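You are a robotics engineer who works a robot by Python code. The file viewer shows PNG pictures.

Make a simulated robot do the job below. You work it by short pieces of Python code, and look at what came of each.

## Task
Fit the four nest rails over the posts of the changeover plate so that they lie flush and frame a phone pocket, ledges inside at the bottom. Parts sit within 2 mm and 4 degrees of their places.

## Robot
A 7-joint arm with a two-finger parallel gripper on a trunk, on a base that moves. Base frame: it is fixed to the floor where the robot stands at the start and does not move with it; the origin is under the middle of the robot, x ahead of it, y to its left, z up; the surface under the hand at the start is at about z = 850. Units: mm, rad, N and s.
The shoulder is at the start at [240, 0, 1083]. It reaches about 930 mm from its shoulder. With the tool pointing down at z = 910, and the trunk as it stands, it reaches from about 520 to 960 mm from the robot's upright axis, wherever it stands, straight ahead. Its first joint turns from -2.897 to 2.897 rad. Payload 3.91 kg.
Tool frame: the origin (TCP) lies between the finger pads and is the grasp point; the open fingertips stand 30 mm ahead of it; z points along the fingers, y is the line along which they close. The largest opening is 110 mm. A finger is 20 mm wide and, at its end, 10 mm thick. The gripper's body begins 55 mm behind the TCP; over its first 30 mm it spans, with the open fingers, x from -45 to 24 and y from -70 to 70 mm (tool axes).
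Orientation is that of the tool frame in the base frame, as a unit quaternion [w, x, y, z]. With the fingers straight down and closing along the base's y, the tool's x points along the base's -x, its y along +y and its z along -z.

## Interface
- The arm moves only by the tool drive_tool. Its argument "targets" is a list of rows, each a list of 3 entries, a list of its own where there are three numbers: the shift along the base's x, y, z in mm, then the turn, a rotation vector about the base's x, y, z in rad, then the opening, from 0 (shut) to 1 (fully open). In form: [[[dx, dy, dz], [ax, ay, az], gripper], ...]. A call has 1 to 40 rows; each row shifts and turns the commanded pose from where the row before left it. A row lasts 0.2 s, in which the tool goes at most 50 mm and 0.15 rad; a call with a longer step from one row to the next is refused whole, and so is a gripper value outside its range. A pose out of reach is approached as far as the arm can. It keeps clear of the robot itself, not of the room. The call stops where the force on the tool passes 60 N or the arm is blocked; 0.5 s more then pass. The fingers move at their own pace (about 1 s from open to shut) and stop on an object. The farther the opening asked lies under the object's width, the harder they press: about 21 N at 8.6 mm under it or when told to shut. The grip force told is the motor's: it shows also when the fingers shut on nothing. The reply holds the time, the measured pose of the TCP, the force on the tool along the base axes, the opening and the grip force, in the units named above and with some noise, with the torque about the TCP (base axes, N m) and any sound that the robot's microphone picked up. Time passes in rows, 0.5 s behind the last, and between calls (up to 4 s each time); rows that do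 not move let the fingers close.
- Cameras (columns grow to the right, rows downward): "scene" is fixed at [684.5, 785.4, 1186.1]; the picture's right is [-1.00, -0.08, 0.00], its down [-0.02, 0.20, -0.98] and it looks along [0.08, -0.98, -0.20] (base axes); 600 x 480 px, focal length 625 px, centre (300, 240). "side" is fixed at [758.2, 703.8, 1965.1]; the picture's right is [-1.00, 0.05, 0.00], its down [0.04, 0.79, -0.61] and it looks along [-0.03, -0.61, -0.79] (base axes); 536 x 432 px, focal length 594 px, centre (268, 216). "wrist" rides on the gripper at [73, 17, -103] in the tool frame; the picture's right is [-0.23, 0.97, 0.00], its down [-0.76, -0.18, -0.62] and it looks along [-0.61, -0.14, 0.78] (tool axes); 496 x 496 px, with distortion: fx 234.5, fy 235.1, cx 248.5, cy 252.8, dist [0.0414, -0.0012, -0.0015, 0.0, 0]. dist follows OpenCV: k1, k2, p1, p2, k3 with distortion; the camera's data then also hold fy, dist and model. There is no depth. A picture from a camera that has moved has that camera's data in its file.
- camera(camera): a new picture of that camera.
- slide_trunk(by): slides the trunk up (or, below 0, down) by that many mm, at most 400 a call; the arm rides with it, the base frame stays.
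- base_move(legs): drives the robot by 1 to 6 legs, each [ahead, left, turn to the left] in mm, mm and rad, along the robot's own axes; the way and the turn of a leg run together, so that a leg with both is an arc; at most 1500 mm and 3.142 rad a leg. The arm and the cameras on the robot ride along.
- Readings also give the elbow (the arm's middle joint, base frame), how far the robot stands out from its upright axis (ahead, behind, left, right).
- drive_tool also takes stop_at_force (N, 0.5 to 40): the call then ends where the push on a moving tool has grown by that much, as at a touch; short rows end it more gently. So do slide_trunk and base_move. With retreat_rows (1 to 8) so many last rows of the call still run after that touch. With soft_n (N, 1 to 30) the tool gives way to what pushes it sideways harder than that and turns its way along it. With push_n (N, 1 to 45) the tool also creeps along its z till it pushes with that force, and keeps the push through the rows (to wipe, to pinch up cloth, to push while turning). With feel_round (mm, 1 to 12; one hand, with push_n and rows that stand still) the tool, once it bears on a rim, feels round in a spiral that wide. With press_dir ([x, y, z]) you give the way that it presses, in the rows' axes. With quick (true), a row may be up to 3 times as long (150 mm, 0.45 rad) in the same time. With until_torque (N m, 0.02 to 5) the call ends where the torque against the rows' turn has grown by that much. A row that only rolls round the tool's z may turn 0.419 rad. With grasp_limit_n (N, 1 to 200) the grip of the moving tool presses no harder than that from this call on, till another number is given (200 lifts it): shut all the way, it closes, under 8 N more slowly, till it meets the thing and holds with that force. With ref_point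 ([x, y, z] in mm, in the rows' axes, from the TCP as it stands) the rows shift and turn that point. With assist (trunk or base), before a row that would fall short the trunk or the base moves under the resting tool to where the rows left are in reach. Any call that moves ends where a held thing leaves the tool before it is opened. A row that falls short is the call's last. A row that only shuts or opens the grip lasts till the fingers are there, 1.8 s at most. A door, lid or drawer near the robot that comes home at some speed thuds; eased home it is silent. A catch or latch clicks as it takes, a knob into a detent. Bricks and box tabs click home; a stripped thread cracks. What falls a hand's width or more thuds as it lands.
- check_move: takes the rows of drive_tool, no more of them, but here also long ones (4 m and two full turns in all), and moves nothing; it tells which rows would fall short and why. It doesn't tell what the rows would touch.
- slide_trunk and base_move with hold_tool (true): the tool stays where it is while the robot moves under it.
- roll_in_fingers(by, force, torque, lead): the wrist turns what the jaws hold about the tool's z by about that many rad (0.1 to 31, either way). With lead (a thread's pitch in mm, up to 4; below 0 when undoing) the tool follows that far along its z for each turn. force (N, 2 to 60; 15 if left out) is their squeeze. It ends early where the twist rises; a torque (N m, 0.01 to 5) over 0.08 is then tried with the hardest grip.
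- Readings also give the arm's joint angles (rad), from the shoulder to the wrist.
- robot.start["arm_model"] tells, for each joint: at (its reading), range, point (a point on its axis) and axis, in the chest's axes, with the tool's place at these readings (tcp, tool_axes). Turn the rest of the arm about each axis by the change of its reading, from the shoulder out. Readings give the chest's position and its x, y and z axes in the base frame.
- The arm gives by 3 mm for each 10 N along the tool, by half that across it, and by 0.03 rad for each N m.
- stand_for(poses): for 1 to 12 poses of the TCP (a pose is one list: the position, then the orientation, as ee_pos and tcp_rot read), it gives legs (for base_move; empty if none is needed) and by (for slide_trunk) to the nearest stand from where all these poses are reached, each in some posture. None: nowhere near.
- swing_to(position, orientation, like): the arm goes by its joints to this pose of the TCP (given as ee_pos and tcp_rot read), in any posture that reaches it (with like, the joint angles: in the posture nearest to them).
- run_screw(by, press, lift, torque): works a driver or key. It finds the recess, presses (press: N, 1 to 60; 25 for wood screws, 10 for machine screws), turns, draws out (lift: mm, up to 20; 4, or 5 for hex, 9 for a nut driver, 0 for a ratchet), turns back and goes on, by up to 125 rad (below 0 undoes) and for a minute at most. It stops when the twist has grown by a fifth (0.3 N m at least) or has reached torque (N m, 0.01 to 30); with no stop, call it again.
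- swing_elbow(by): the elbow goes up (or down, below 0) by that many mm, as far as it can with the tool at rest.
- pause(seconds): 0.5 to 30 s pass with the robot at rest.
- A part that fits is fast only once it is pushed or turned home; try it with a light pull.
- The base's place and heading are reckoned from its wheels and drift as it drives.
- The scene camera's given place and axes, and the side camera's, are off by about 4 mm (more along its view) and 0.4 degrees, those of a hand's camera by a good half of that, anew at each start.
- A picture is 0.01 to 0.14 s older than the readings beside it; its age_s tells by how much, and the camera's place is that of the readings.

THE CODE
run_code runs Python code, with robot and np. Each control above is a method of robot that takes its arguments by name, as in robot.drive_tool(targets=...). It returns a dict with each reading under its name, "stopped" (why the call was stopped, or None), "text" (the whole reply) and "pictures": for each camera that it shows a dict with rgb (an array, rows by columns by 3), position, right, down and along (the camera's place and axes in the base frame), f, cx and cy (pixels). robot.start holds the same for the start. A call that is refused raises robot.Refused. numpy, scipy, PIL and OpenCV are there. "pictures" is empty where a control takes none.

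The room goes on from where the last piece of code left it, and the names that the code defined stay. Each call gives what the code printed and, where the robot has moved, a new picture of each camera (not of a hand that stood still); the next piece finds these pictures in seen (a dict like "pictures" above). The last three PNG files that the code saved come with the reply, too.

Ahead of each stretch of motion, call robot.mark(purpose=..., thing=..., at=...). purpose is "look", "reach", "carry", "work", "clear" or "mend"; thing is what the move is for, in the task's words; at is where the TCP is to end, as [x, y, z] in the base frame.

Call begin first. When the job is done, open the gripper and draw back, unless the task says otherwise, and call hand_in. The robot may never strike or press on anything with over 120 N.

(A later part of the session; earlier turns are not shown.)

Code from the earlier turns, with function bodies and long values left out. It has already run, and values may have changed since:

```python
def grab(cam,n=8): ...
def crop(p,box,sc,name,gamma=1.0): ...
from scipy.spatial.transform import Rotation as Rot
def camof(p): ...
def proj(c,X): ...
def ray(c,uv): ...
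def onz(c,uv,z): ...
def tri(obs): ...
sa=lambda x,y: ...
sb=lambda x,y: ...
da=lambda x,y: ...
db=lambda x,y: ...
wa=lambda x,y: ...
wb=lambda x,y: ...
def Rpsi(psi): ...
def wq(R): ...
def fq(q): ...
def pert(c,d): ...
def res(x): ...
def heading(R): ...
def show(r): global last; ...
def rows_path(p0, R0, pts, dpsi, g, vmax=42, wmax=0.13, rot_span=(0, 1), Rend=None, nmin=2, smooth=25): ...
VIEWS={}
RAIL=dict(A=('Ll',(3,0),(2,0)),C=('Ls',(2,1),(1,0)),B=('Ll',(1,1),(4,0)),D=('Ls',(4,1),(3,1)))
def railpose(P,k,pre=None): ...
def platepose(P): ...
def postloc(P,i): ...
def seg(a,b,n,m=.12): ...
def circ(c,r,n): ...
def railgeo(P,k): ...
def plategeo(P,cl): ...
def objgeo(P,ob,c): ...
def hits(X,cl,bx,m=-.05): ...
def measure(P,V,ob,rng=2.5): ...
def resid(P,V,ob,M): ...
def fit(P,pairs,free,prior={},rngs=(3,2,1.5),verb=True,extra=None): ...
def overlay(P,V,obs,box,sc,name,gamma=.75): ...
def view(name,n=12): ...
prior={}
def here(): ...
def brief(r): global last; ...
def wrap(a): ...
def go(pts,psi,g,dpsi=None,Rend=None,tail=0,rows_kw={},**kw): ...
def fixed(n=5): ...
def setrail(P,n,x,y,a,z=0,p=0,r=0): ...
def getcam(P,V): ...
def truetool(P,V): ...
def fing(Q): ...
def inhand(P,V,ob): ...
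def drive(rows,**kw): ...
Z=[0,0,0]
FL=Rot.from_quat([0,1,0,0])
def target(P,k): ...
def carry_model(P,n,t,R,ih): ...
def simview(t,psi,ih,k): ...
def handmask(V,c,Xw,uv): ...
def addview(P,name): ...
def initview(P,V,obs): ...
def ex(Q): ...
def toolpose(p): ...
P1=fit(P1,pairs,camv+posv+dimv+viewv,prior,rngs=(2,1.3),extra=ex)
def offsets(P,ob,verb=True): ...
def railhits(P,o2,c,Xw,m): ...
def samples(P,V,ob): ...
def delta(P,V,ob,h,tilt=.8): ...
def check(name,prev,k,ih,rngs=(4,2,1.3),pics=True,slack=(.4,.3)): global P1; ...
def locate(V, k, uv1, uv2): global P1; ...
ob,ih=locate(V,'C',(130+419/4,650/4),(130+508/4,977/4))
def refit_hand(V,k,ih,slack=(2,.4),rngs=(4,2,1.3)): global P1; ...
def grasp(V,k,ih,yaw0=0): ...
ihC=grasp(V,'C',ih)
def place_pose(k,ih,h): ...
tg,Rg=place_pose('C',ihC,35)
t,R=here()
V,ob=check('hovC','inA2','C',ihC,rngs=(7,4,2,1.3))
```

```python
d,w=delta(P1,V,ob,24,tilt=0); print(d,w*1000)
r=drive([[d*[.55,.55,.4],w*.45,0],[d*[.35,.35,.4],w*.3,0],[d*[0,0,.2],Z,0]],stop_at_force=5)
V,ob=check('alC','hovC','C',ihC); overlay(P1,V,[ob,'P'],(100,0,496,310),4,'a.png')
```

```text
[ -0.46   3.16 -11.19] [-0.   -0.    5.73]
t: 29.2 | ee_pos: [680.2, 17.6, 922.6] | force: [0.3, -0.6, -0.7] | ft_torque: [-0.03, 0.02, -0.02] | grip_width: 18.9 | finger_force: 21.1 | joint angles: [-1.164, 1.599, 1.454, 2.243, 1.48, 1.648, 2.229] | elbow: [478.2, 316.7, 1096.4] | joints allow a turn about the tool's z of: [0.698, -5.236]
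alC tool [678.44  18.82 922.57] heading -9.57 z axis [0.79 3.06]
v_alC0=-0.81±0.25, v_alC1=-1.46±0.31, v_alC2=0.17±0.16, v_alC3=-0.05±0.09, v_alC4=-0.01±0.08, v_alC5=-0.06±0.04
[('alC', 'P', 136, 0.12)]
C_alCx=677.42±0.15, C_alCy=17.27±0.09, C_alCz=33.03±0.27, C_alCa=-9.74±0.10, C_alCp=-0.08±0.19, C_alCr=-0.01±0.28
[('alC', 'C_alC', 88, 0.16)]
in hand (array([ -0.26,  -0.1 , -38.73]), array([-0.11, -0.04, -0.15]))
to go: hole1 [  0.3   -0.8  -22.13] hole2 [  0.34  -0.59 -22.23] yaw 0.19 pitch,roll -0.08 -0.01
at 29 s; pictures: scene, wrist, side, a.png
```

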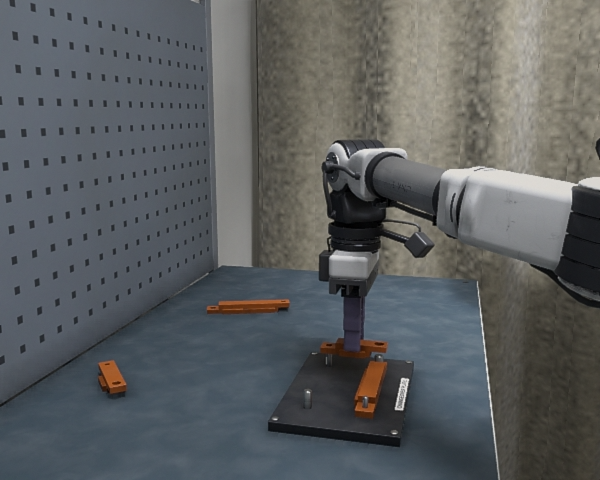

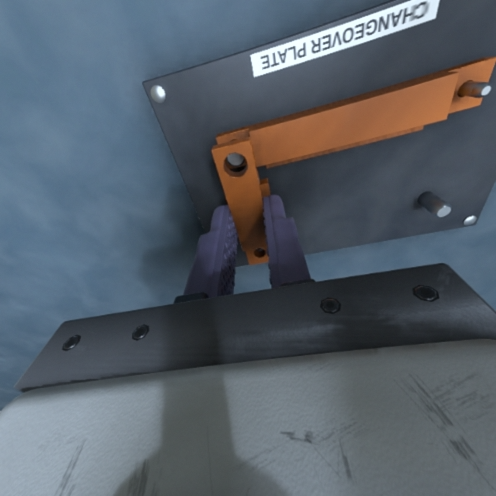

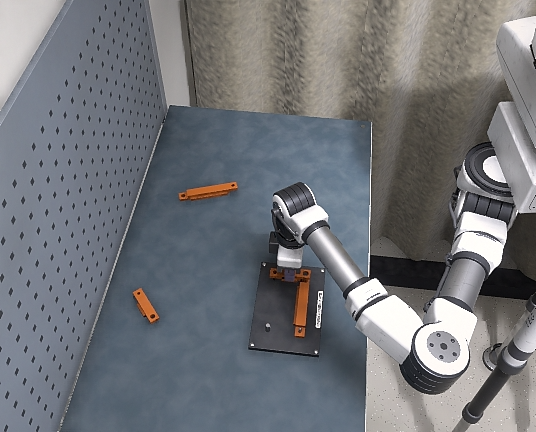

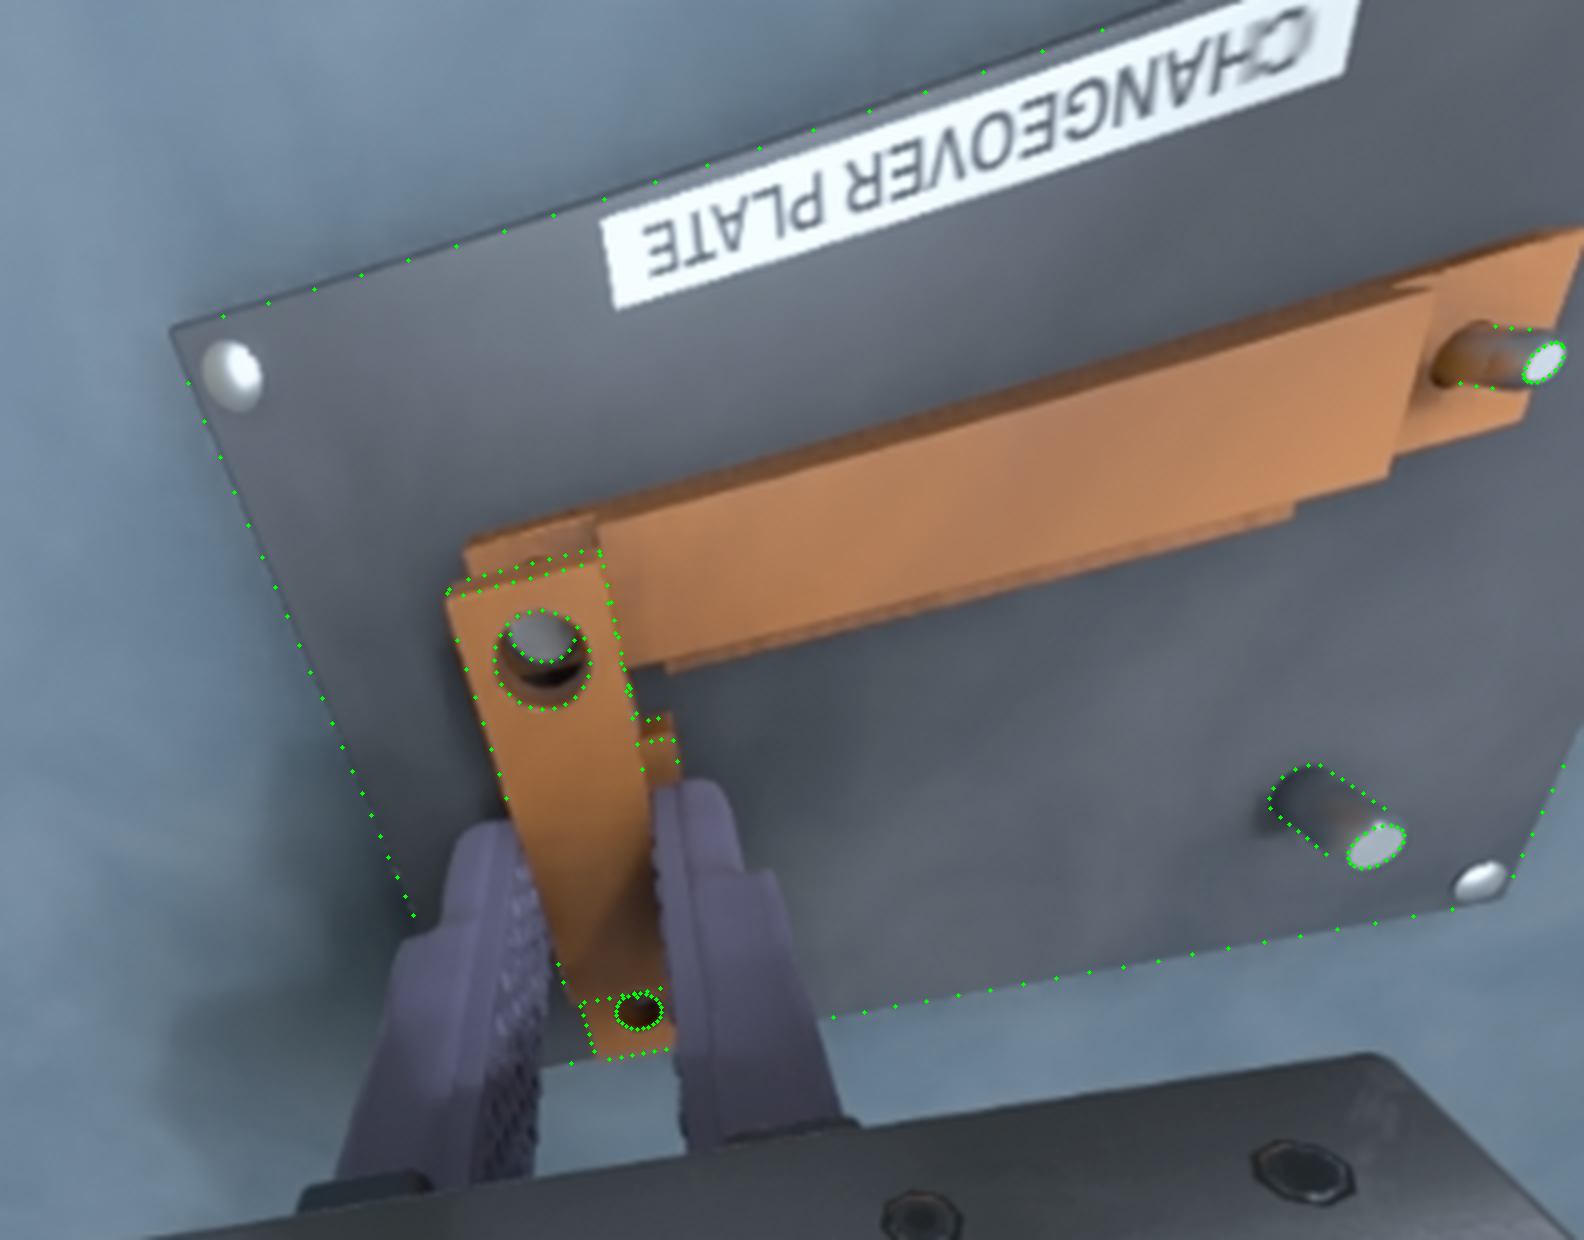

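```python
d,w=delta(P1,V,ob,22.,tilt=0)
r=drive([[[d[0]*.7,d[1]*.7,-.3],w*.5,0],[[0,0,-1.5],Z,0],[[0,0,-2],Z,0],[[0,0,-2.5],Z,0]],stop_at_force=4)
V,ob=check('alC2','alC','C',ihC); overlay(P1,V,[ob,'P'],(170,110,330,290),6,'a.png')
```

```text
t: 30.8 | ee_pos: [678.4, 17.9, 916.3] | force: [0.1, -1.0, 0.1] | ft_torque: [-0.03, -0.01, -0.01] | grip_width: 18.9 | finger_force: 20.8 | joint angles: [-1.164, 1.593, 1.464, 2.246, 1.491, 1.641, 2.227] | elbow: [478.5, 317.8, 1094.6] | joints allow a turn about the tool's z of: [0.698, -5.236] | stopped in row 4: the force on the tool changed by as much as was asked; the commanded pose now lies on the row's line, as far along as the tool got
alC2 tool [678.04  17.31 917.63] heading -9.67 z axis [1.32 2.21]
v_alC20=-0.76±0.28, v_alC21=-0.54±0.29, v_alC22=0.14±0.16, v_alC23=-0.01±0.09, v_alC24=-0.02±0.09, v_alC25=0.01±0.05
[('alC2', 'P', 127, 0.12)]
C_alC2x=677.11±0.16, C_alC2y=16.74±0.09, C_alC2z=28.09±0.27, C_alC2a=-9.69±0.10, C_alC2p=-0.23±0.20, C_alC2r=-0.08±0.28
[('alC2', 'C_alC2', 83, 0.16)]
in hand (array([ -0.27,  -0.13, -38.71]), array([-0.04, -0.16, -0.21]))
to go: hole1 [  0.62  -0.24 -17.1 ] hole2 [  0.64  -0.08 -17.37] yaw 0.14 pitch,roll -0.23 -0.08
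at 31 s; pictures: scene, wrist, side, a.png
```

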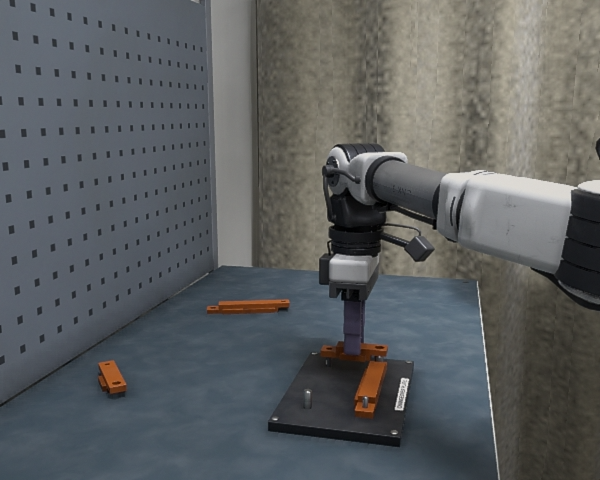

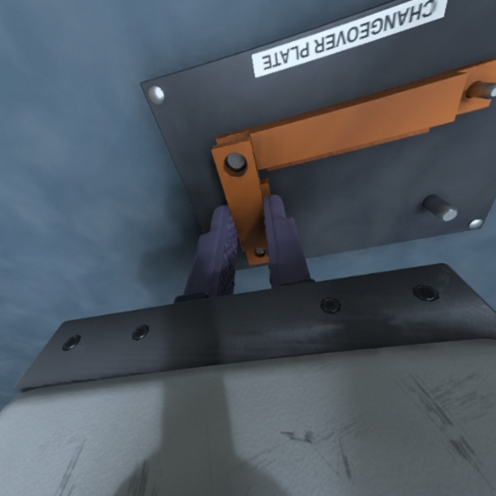

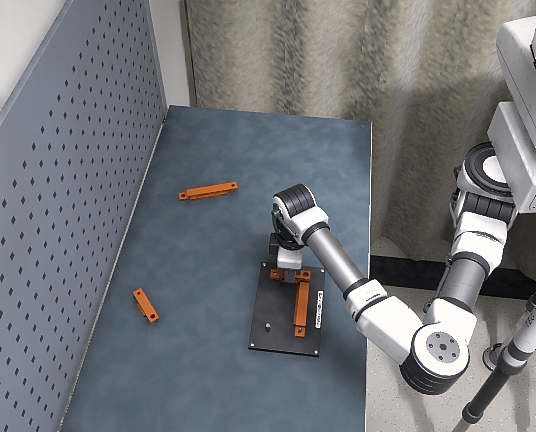

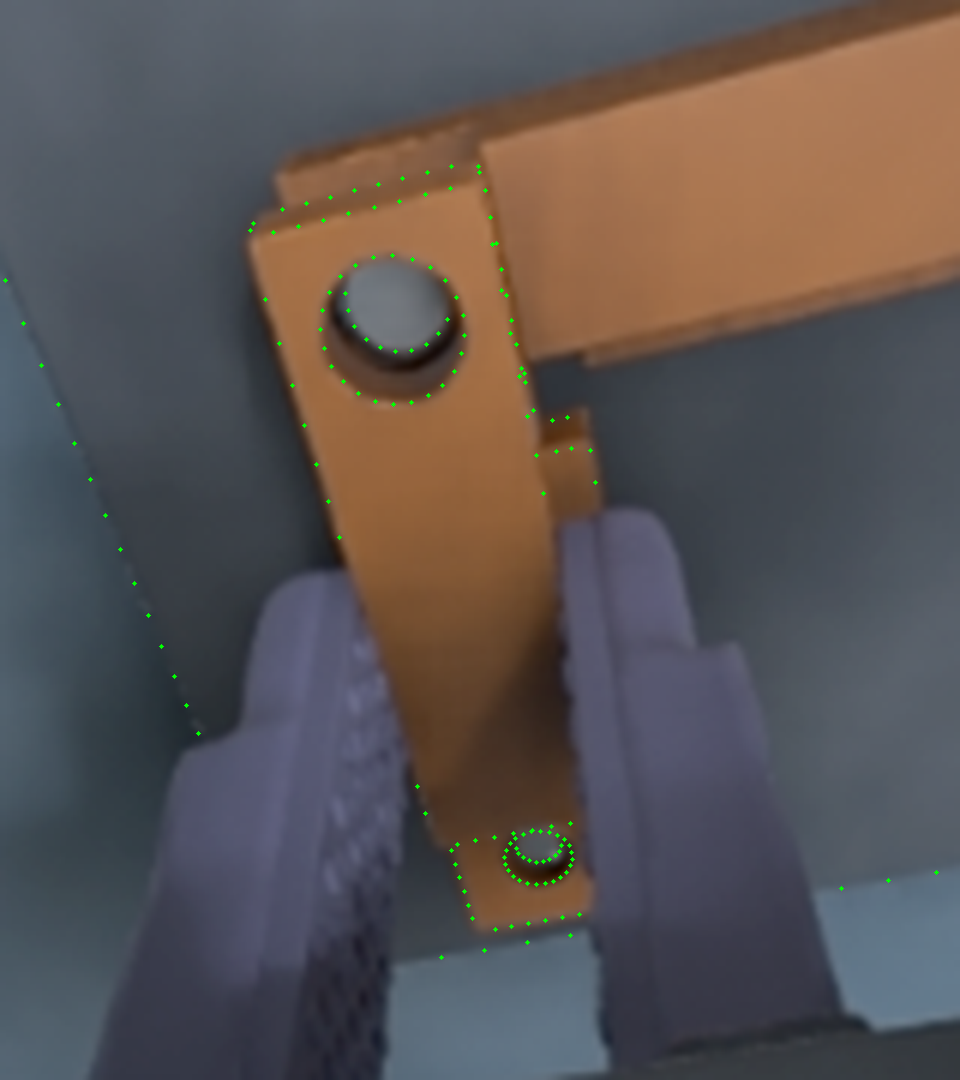

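```python
robot.mark(purpose='work',thing='first short nest rail',at=[678,17,900])
r=drive([[[.25,-.1,-3],[0,0,.001],0],[[0,0,-3],Z,0],[[0,0,-3],Z,0],[[0,0,-4],Z,0],[[0,0,-3],Z,0],[[0,0,-2],Z,0],[[0,0,-2],Z,0]],stop_at_force=9)
V,ob=check('inC','alC2','C',ihC); overlay(P1,V,[ob,'P'],(170,110,330,290),6,'a.png')
```

```text
t: 31.9 | ee_pos: [679.1, 16.9, 915.5] | force: [1.7, -0.6, -0.7] | ft_torque: [-0.01, -0.05, 0.03] | grip_width: 19.1 | finger_force: 20.6 | joint angles: [-1.164, 1.592, 1.468, 2.246, 1.494, 1.637, 2.227] | elbow: [478.5, 317.8, 1094.6] | joints allow a turn about the tool's z of: [0.698, -5.236] | stopped in row 3: the force on the tool changed by as much as was asked; the commanded pose now lies on the row's line, as far along as the tool got
inC tool [678.58  17.57 916.28] heading -9.57 z axis [4.13 3.62]
v_inC0=-0.68±0.29, v_inC1=-0.95±0.29, v_inC2=0.26±0.16, v_inC3=-0.06±0.08, v_inC4=0.00±0.09, v_inC5=-0.02±0.05
[('inC', 'P', 123, 0.11)]
C_inCx=678.37±0.16, C_inCy=16.28±0.12, C_inCz=26.56±0.30, C_inCa=-9.28±0.16, C_inCp=0.28±0.25, C_inCr=0.07±0.29
[('inC', 'C_inC', 74, 0.47)]
in hand (array([  0.36,  -0.26, -39.01]), array([ 0.31,  0.49, -0.12]))
to go: hole1 [ -0.61   0.45 -15.87] hole2 [ -0.66   0.14 -15.55] yaw -0.27 pitch,roll 0.28 0.07
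at 32 s; pictures: scene, wrist, side, a.png
```

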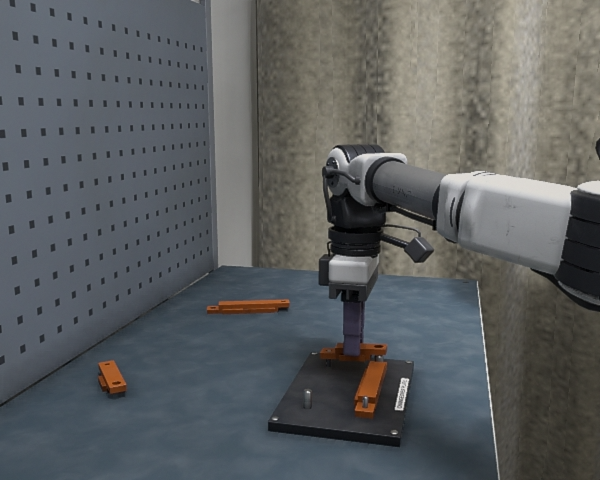

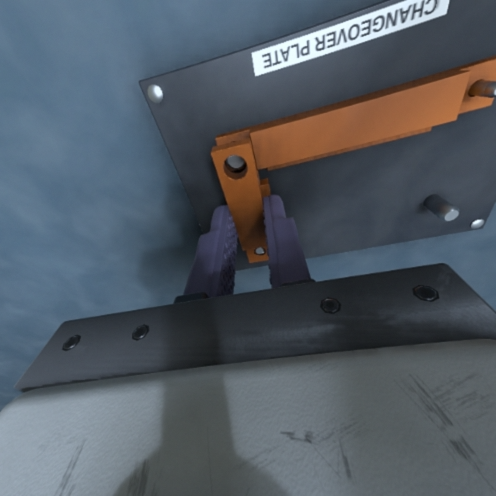

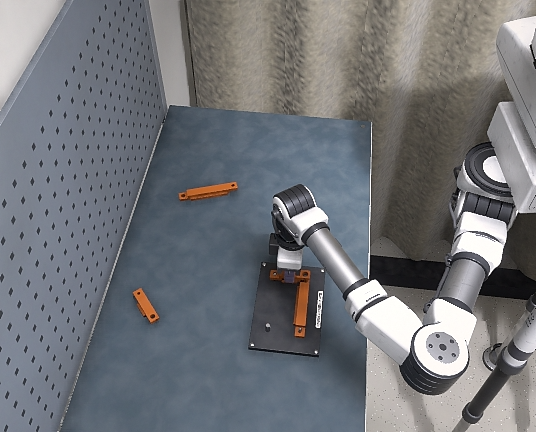

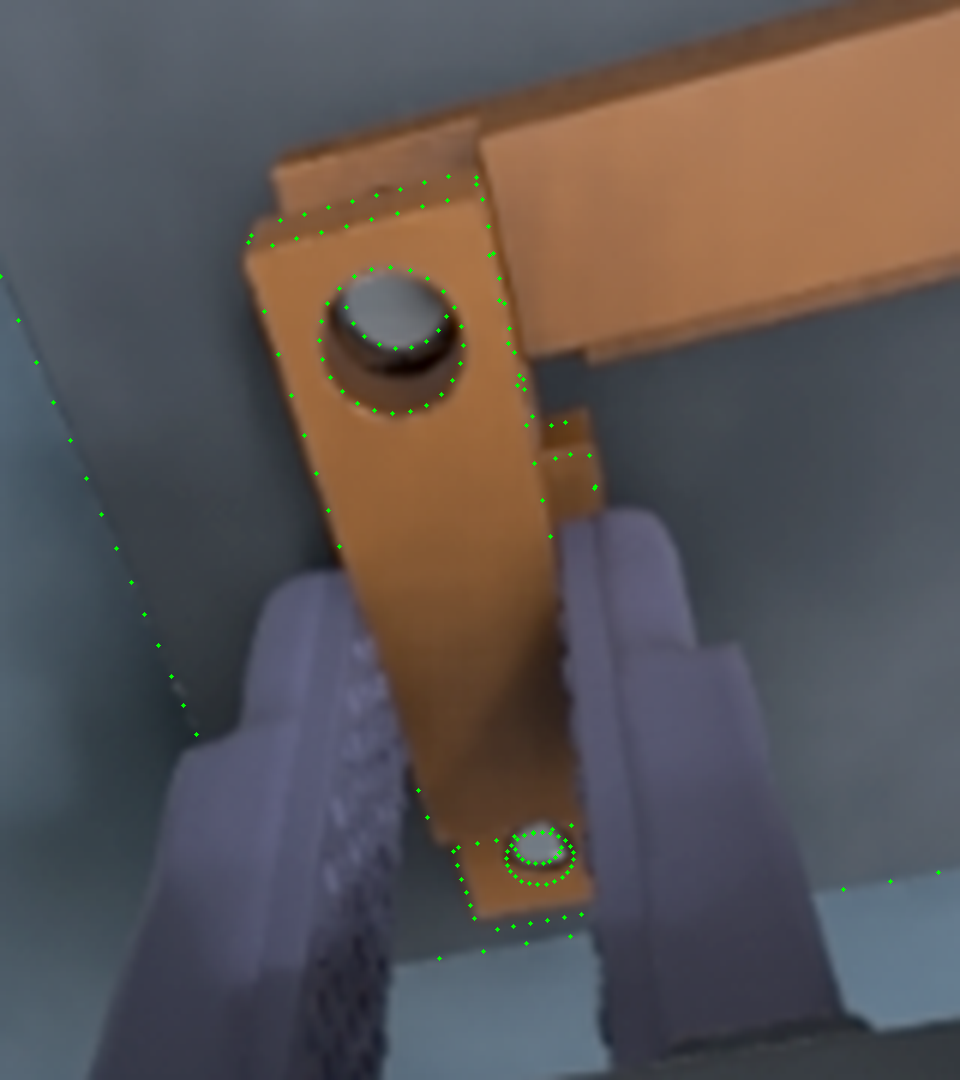

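```python
F=fixed(); crop(F['scene'],(305,325,405,385),12,'a.png',.6)
P1[ob+'p']=3.5
P1=fit(P1,[(V,ob),(F['scene'],ob)],[ob+s for s in 'xyzapr'],{ob+'r':(0,.5)},rngs=(3,2,1.3)); print(inhand(P1,V,ob)); offsets(P1,ob)
overlay(P1,F['scene'],[ob,'P'],(305,325,405,385),12,'b.png',.6)
overlay(P1,V,[ob,'P'],(190,120,300,275),8,'c.png')
```

```text
C_inCx=677.40±0.12, C_inCy=16.54±0.11, C_inCz=27.00±0.18, C_inCa=-9.41±0.14, C_inCp=2.94±0.19, C_inCr=-0.09±0.42
[('inC', 'C_inC', 83, 0.23), ('scene', 'C_inC', 122, 0.28)]
(array([ -0.64,  -0.17, -38.57]), array([ 0.17,  3.15, -0.27]))
to go: hole1 [  0.31   0.13 -17.84] hole2 [  0.37  -0.05 -14.46] yaw -0.14 pitch,roll 2.94 -0.09
at 32 s; pictures: a.png, b.png, c.png
```

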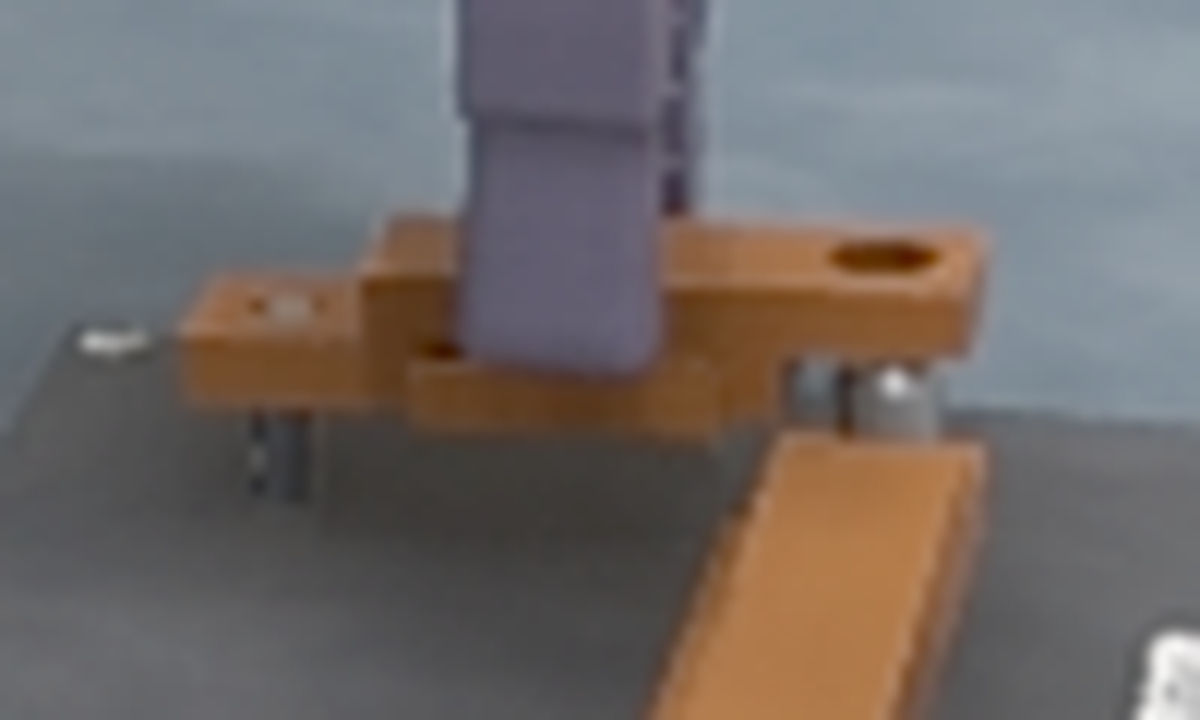

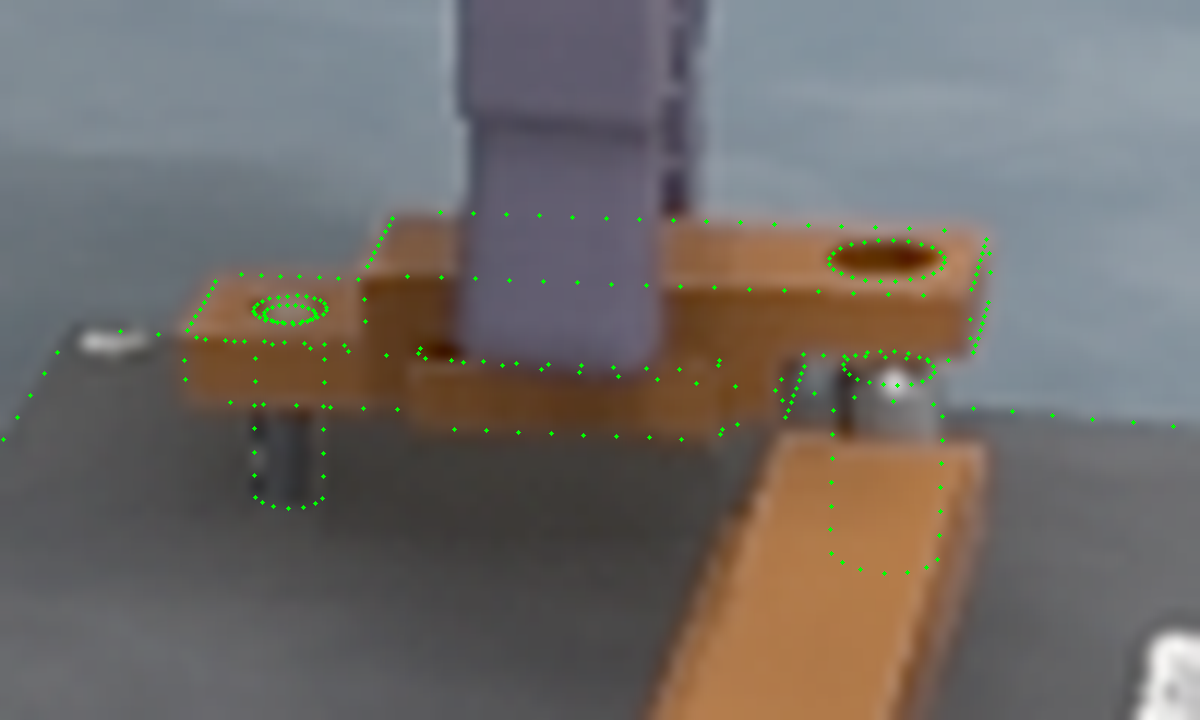

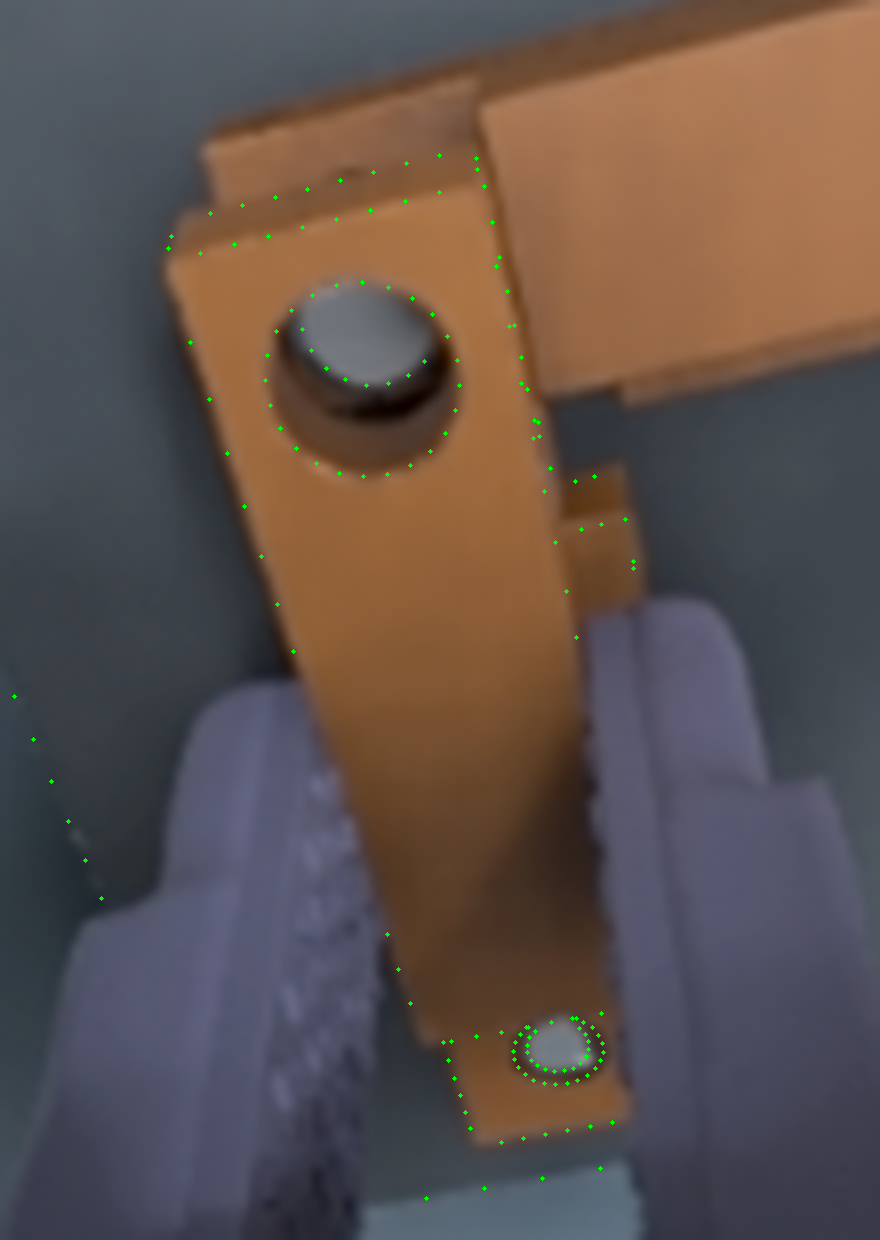

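```python
for vn in('hovC','alC','alC2','inC'):
    Vv=VIEWS[vn]
    Q=fit(P1,[(Vv,'Ap')],['Apx','Apy','Apz','Apa'],{},rngs=(2,1.3),verb=False)
    Rp,tp=platepose(Q); Ra,ta=railpose(Q,'A','Ap'); Rc,tc=railpose(Q,'C','C_'+vn)
    ca=Ra@[Q['Ll']/2-Q['b'],10,Q['H']]+ta; cc=Rc@[-(Q['Ls']/2-Q['b']),10,0]+tc
    print(vn,'A holes',[(Rp.T@(Ra@[s*Q['Ll']/2,0,0]+ta-tp)-postloc(Q,i)) for s,i in((-1,3),(1,2))],'corners',Rp.T@(ca-tp),Rp.T@(cc-tp),(proj(getcam(Q,Vv),np.array([ca,cc]))-[190,120])*8)
crop(VIEWS['inC'],(235,150,280,200),22,'a.png',.6)
crop(VIEWS['alC2'],(235,150,280,200),22,'b.png',.6)
crop(VIEWS['hovC'],(210,110,280,200),12,'c.png',.6)
```

```text
hovC A holes [array([ 0.02, -0.41,  1.14]), array([ 0.01, -0.41,  1.14])] corners [-22.91 -51.77  16.49] [-21.48 -54.68  35.12] [[566.55 294.09]
 [542.   403.38]]
alC A holes [array([-0.2 , -0.91,  1.77]), array([-0.  , -0.91,  1.77])] corners [-22.94 -52.25  17.11] [-22.91 -51.06  22.15] [[523.95 382.79]
 [541.55 403.27]]
alC2 A holes [array([-0.13, -0.67,  1.49]), array([ 0.02, -0.67,  1.49])] corners [-22.91 -52.02  16.84] [-23.14 -51.66  17.13] [[536.34 405.77]
 [540.71 403.03]]
inC A holes [array([-0.29, -1.05,  1.82]), array([-0.05, -1.05,  1.82])] corners [-22.99 -52.4   17.17] [-22.84 -51.91  17.29] [[531.7  404.16]
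 [538.64 405.27]]
at 32 s; pictures: a.png, b.png, c.png
```

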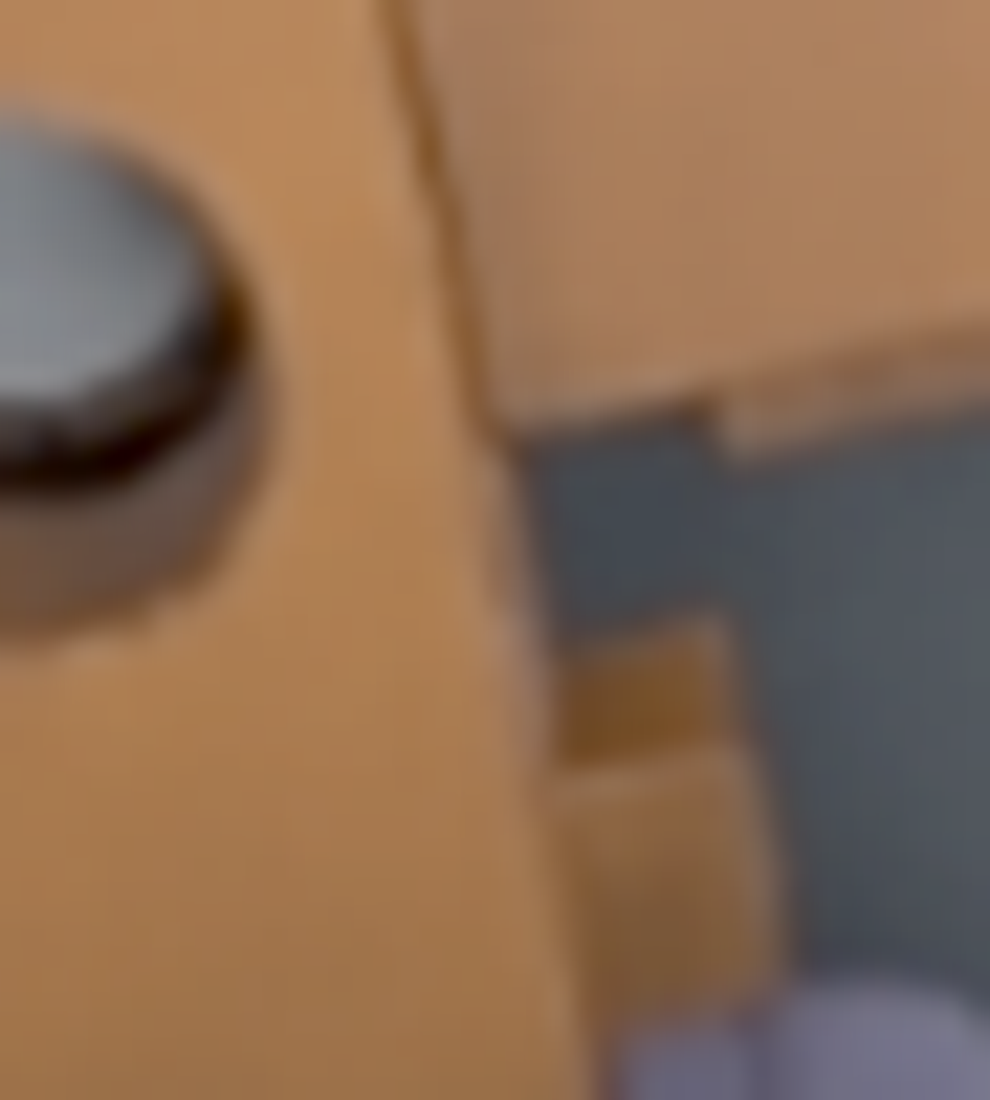

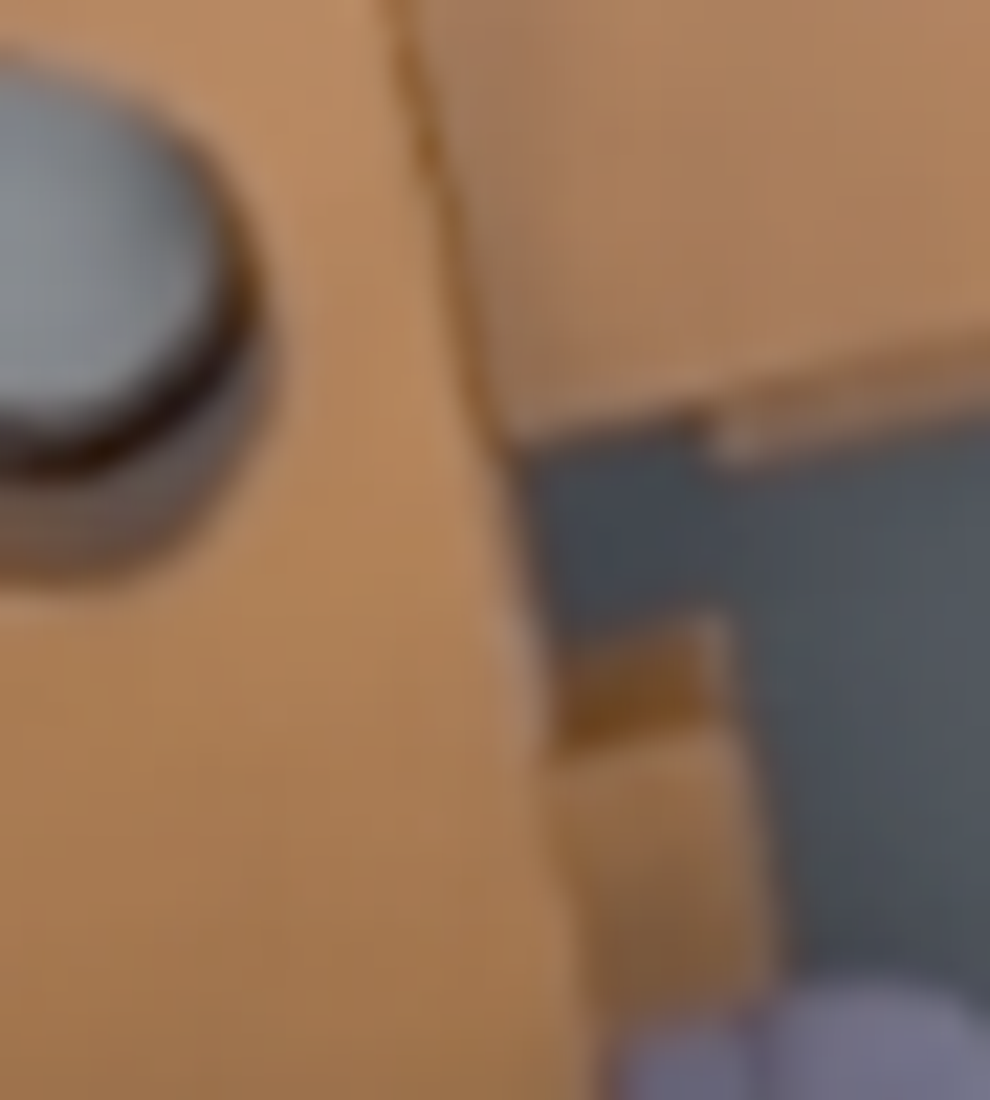

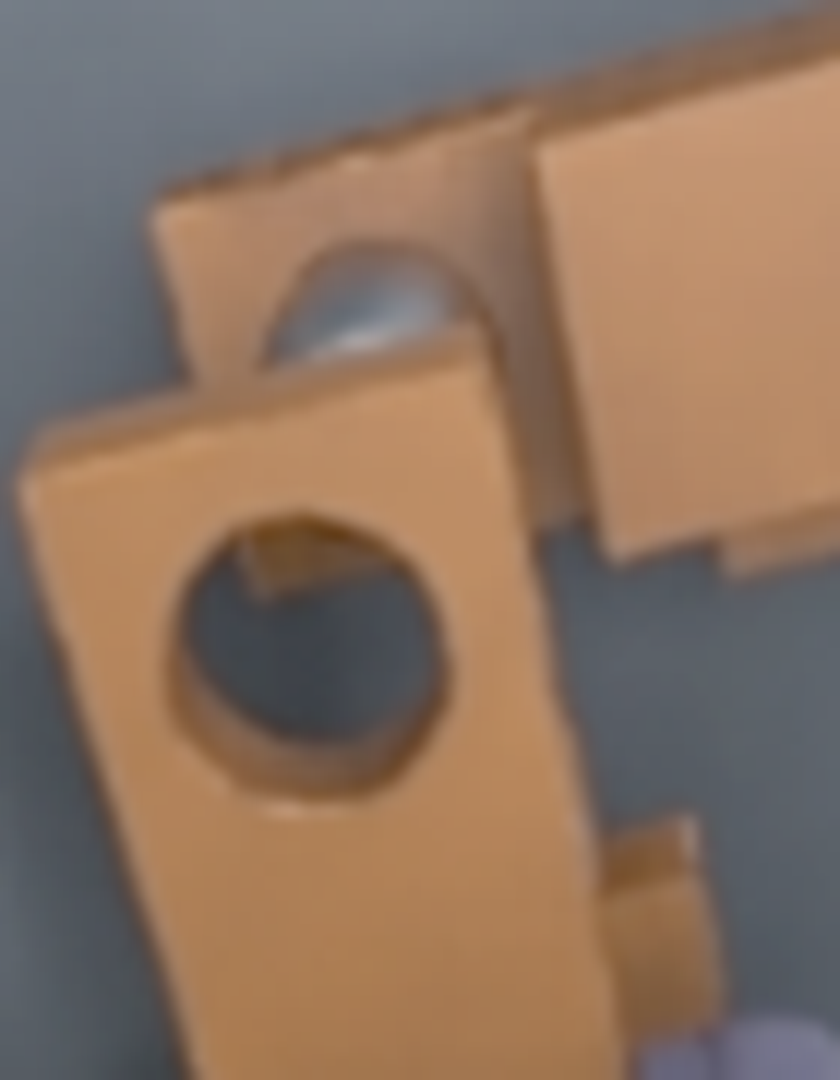

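```python
def about(P,V,ob,loc,dR,shift):
    t,R=truetool(P,V); Rr,tr=railpose(P,ob[0],ob); pv=Rr@np.array(loc,float)+tr
    return pv+dR.apply(t-pv)+shift-t
ihC=inhand(P1,V,ob)
Rr,tr=railpose(P1,'C',ob); Rp,tp=platepose(P1)
dR=Rot.from_euler('z',.5,degrees=True)*Rot.from_rotvec(-np.radians(2.9)*Rr[:,1])
d=about(P1,V,ob,[P1['Ls']/2,0,3],dR,Rp@[.25,0,4.0]); w=dR.as_rotvec(); print(d,w)
robot.mark(purpose='mend',thing='first short nest rail',at=(toolpose(V)[0]+d).tolist())
r=drive([[d*[.3,.3,.5],w*.3,0],[d*[.4,.4,.3],w*.4,0],[d*[.3,.3,.2],w*.3,0]])
V,ob=check('alC3','inC','C',ihC,slack=(.5,1.)); overlay(P1,V,[ob,'P'],(170,110,330,290),6,'a.png')
F=fixed(); overlay(P1,F['scene'],[ob,'P'],(305,325,405,385),12,'b.png',.6)
```

```text
[-1.62 -0.04  2.31] [-0.01 -0.05  0.01]
t: 32.9 | ee_pos: [678.1, 18.4, 919.9] | force: [0.5, -0.4, -0.8] | ft_torque: [0.02, 0.01, 0.03] | grip_width: 19.1 | finger_force: 21.2 | joint angles: [-1.187, 1.59, 1.456, 2.281, 1.524, 1.616, 2.203] | elbow: [470.4, 321.5, 1095.5] | joints allow a turn about the tool's z of: [0.698, -5.236]
alC3 tool [675.97  17.79 919.1 ] heading -8.87 z axis [50.13 -6.46]
v_alC30=0.02±0.29, v_alC31=-1.36±0.29, v_alC32=0.37±0.17, v_alC33=-0.08±0.08, v_alC34=0.01±0.09, v_alC35=0.10±0.05
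[('alC3', 'P', 131, 0.16)]
C_alC3x=677.12±0.21, C_alC3y=16.21±0.15, C_alC3z=30.06±0.33, C_alC3a=-8.73±0.12, C_alC3p=0.44±0.25, C_alC3r=0.54±0.69
[('alC3', 'C_alC3', 85, 0.19)]
in hand (array([ -0.81,   0.11, -38.45]), array([0.04, 3.34, 0.54]))
to go: hole1 [  0.69   0.83 -19.46] hole2 [  0.55  -0.1  -18.95] yaw -0.82 pitch,roll 0.44 0.54
at 33 s; pictures: scene, wrist, side, a.png, b.png
```

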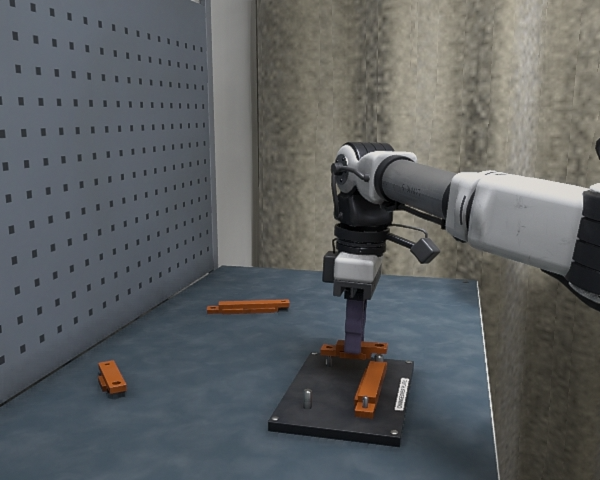

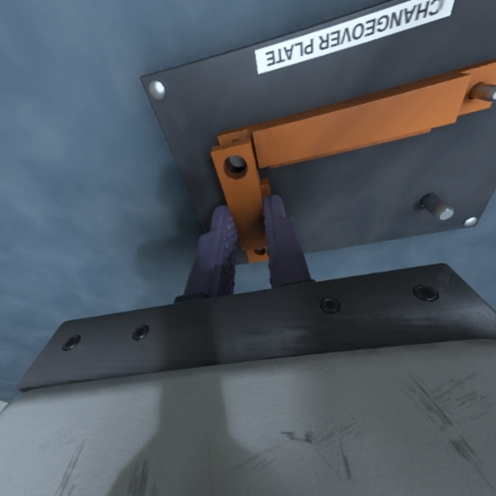

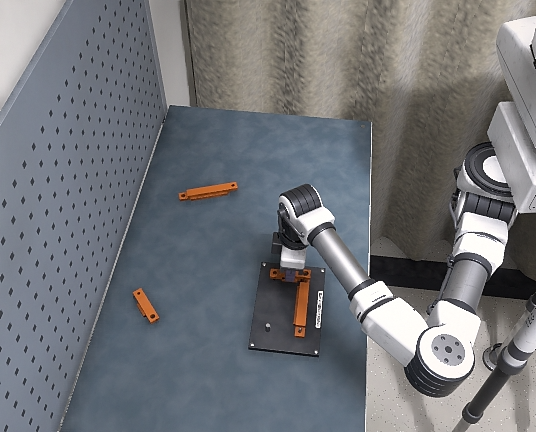

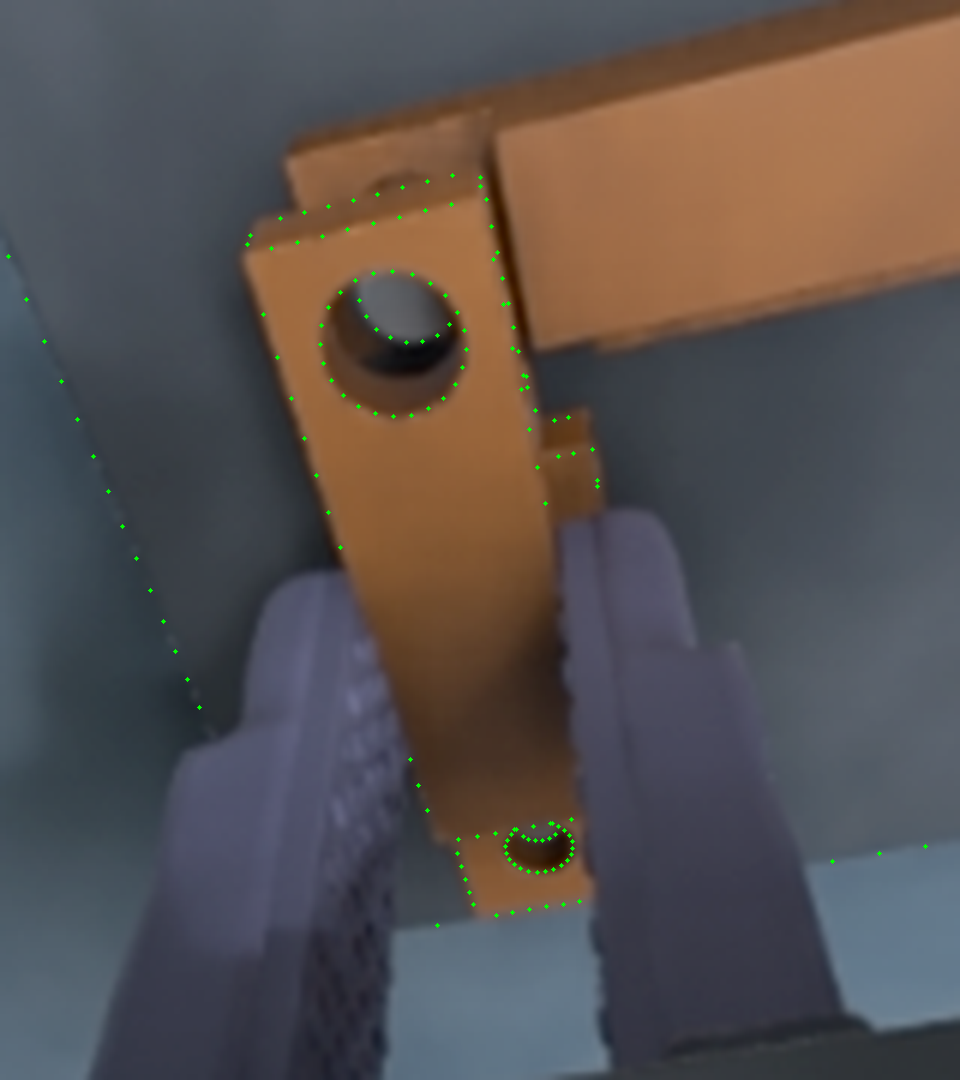

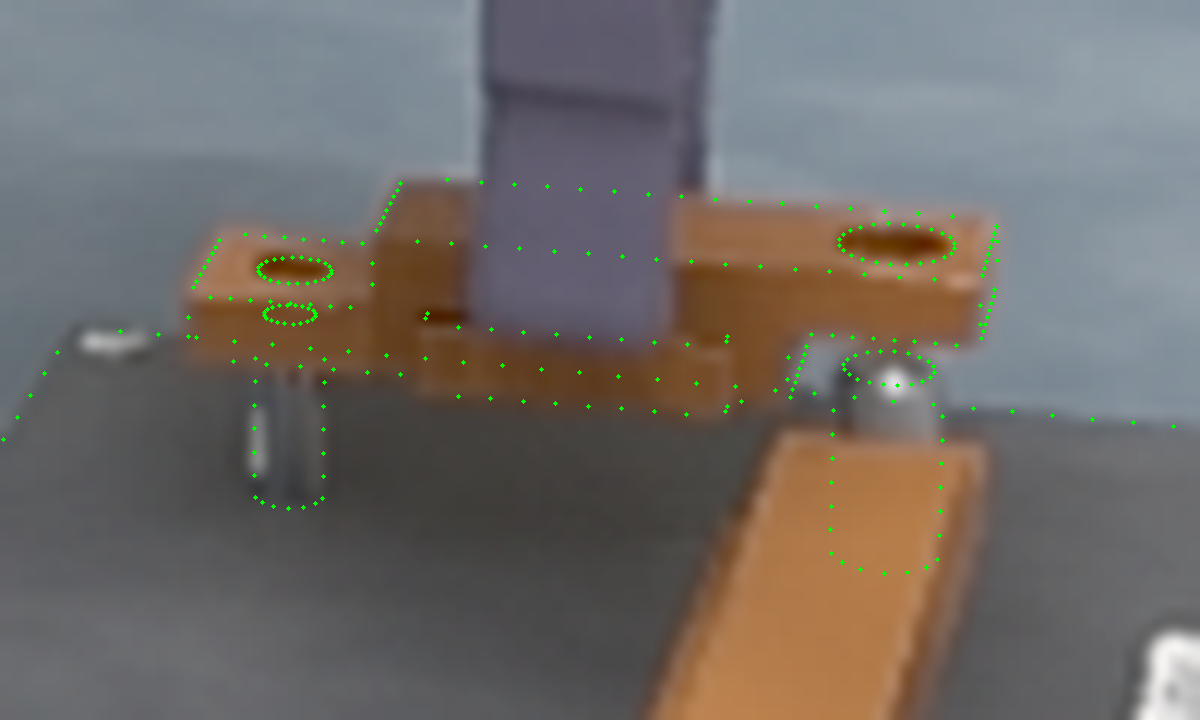

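```python
ihC=(np.array([-.72,-.05,-38.5]),np.array([.08,3.25,0.]))
e=Rp@[.6,0,0]
r=drive([[e*.6+[0,0,-1.2],Z,0],[e*.4+[0,0,-1.6],Z,0],[[0,0,-1.8],Z,0]],stop_at_force=5)
V,ob=check('alC4','alC3','C',ihC,slack=(.5,1.)); overlay(P1,V,[ob,'P'],(170,110,330,290),6,'a.png')
```

```text
t: 33.9 | ee_pos: [678.3, 19.2, 912.8] | force: [-1.9, -2.0, 1.4] | ft_torque: [-0.06, 0.02, -0.08] | grip_width: 19.1 | finger_force: 20.9 | joint angles: [-1.189, 1.583, 1.47, 2.279, 1.536, 1.607, 2.211] | elbow: [472.3, 322.0, 1092.0] | joints allow a turn about the tool's z of: [0.698, -5.236]
alC4 tool [677.4   17.89 915.15] heading -9.12 z axis [48.73 -8.48]
v_alC40=-0.79±0.28, v_alC41=-1.13±0.26, v_alC42=-0.72±0.15, v_alC43=-0.03±0.08, v_alC44=-0.02±0.09, v_alC45=0.02±0.05
[('alC4', 'P', 147, 0.15)]
C_alC4x=677.74±0.22, C_alC4y=16.29±0.15, C_alC4z=25.02±0.34, C_alC4a=-8.98±0.15, C_alC4p=0.23±0.26, C_alC4r=-0.31±0.69
[('alC4', 'C_alC4', 81, 0.22)]
in hand (array([ -0.78,  -0.17, -38.45]), array([ 0.13,  3.08, -0.23]))
to go: hole1 [  0.05   0.61 -14.3 ] hole2 [ -0.06  -0.04 -14.04] yaw -0.57 pitch,roll 0.23 -0.31
at 34 s; pictures: scene, wrist, side, a.png
```

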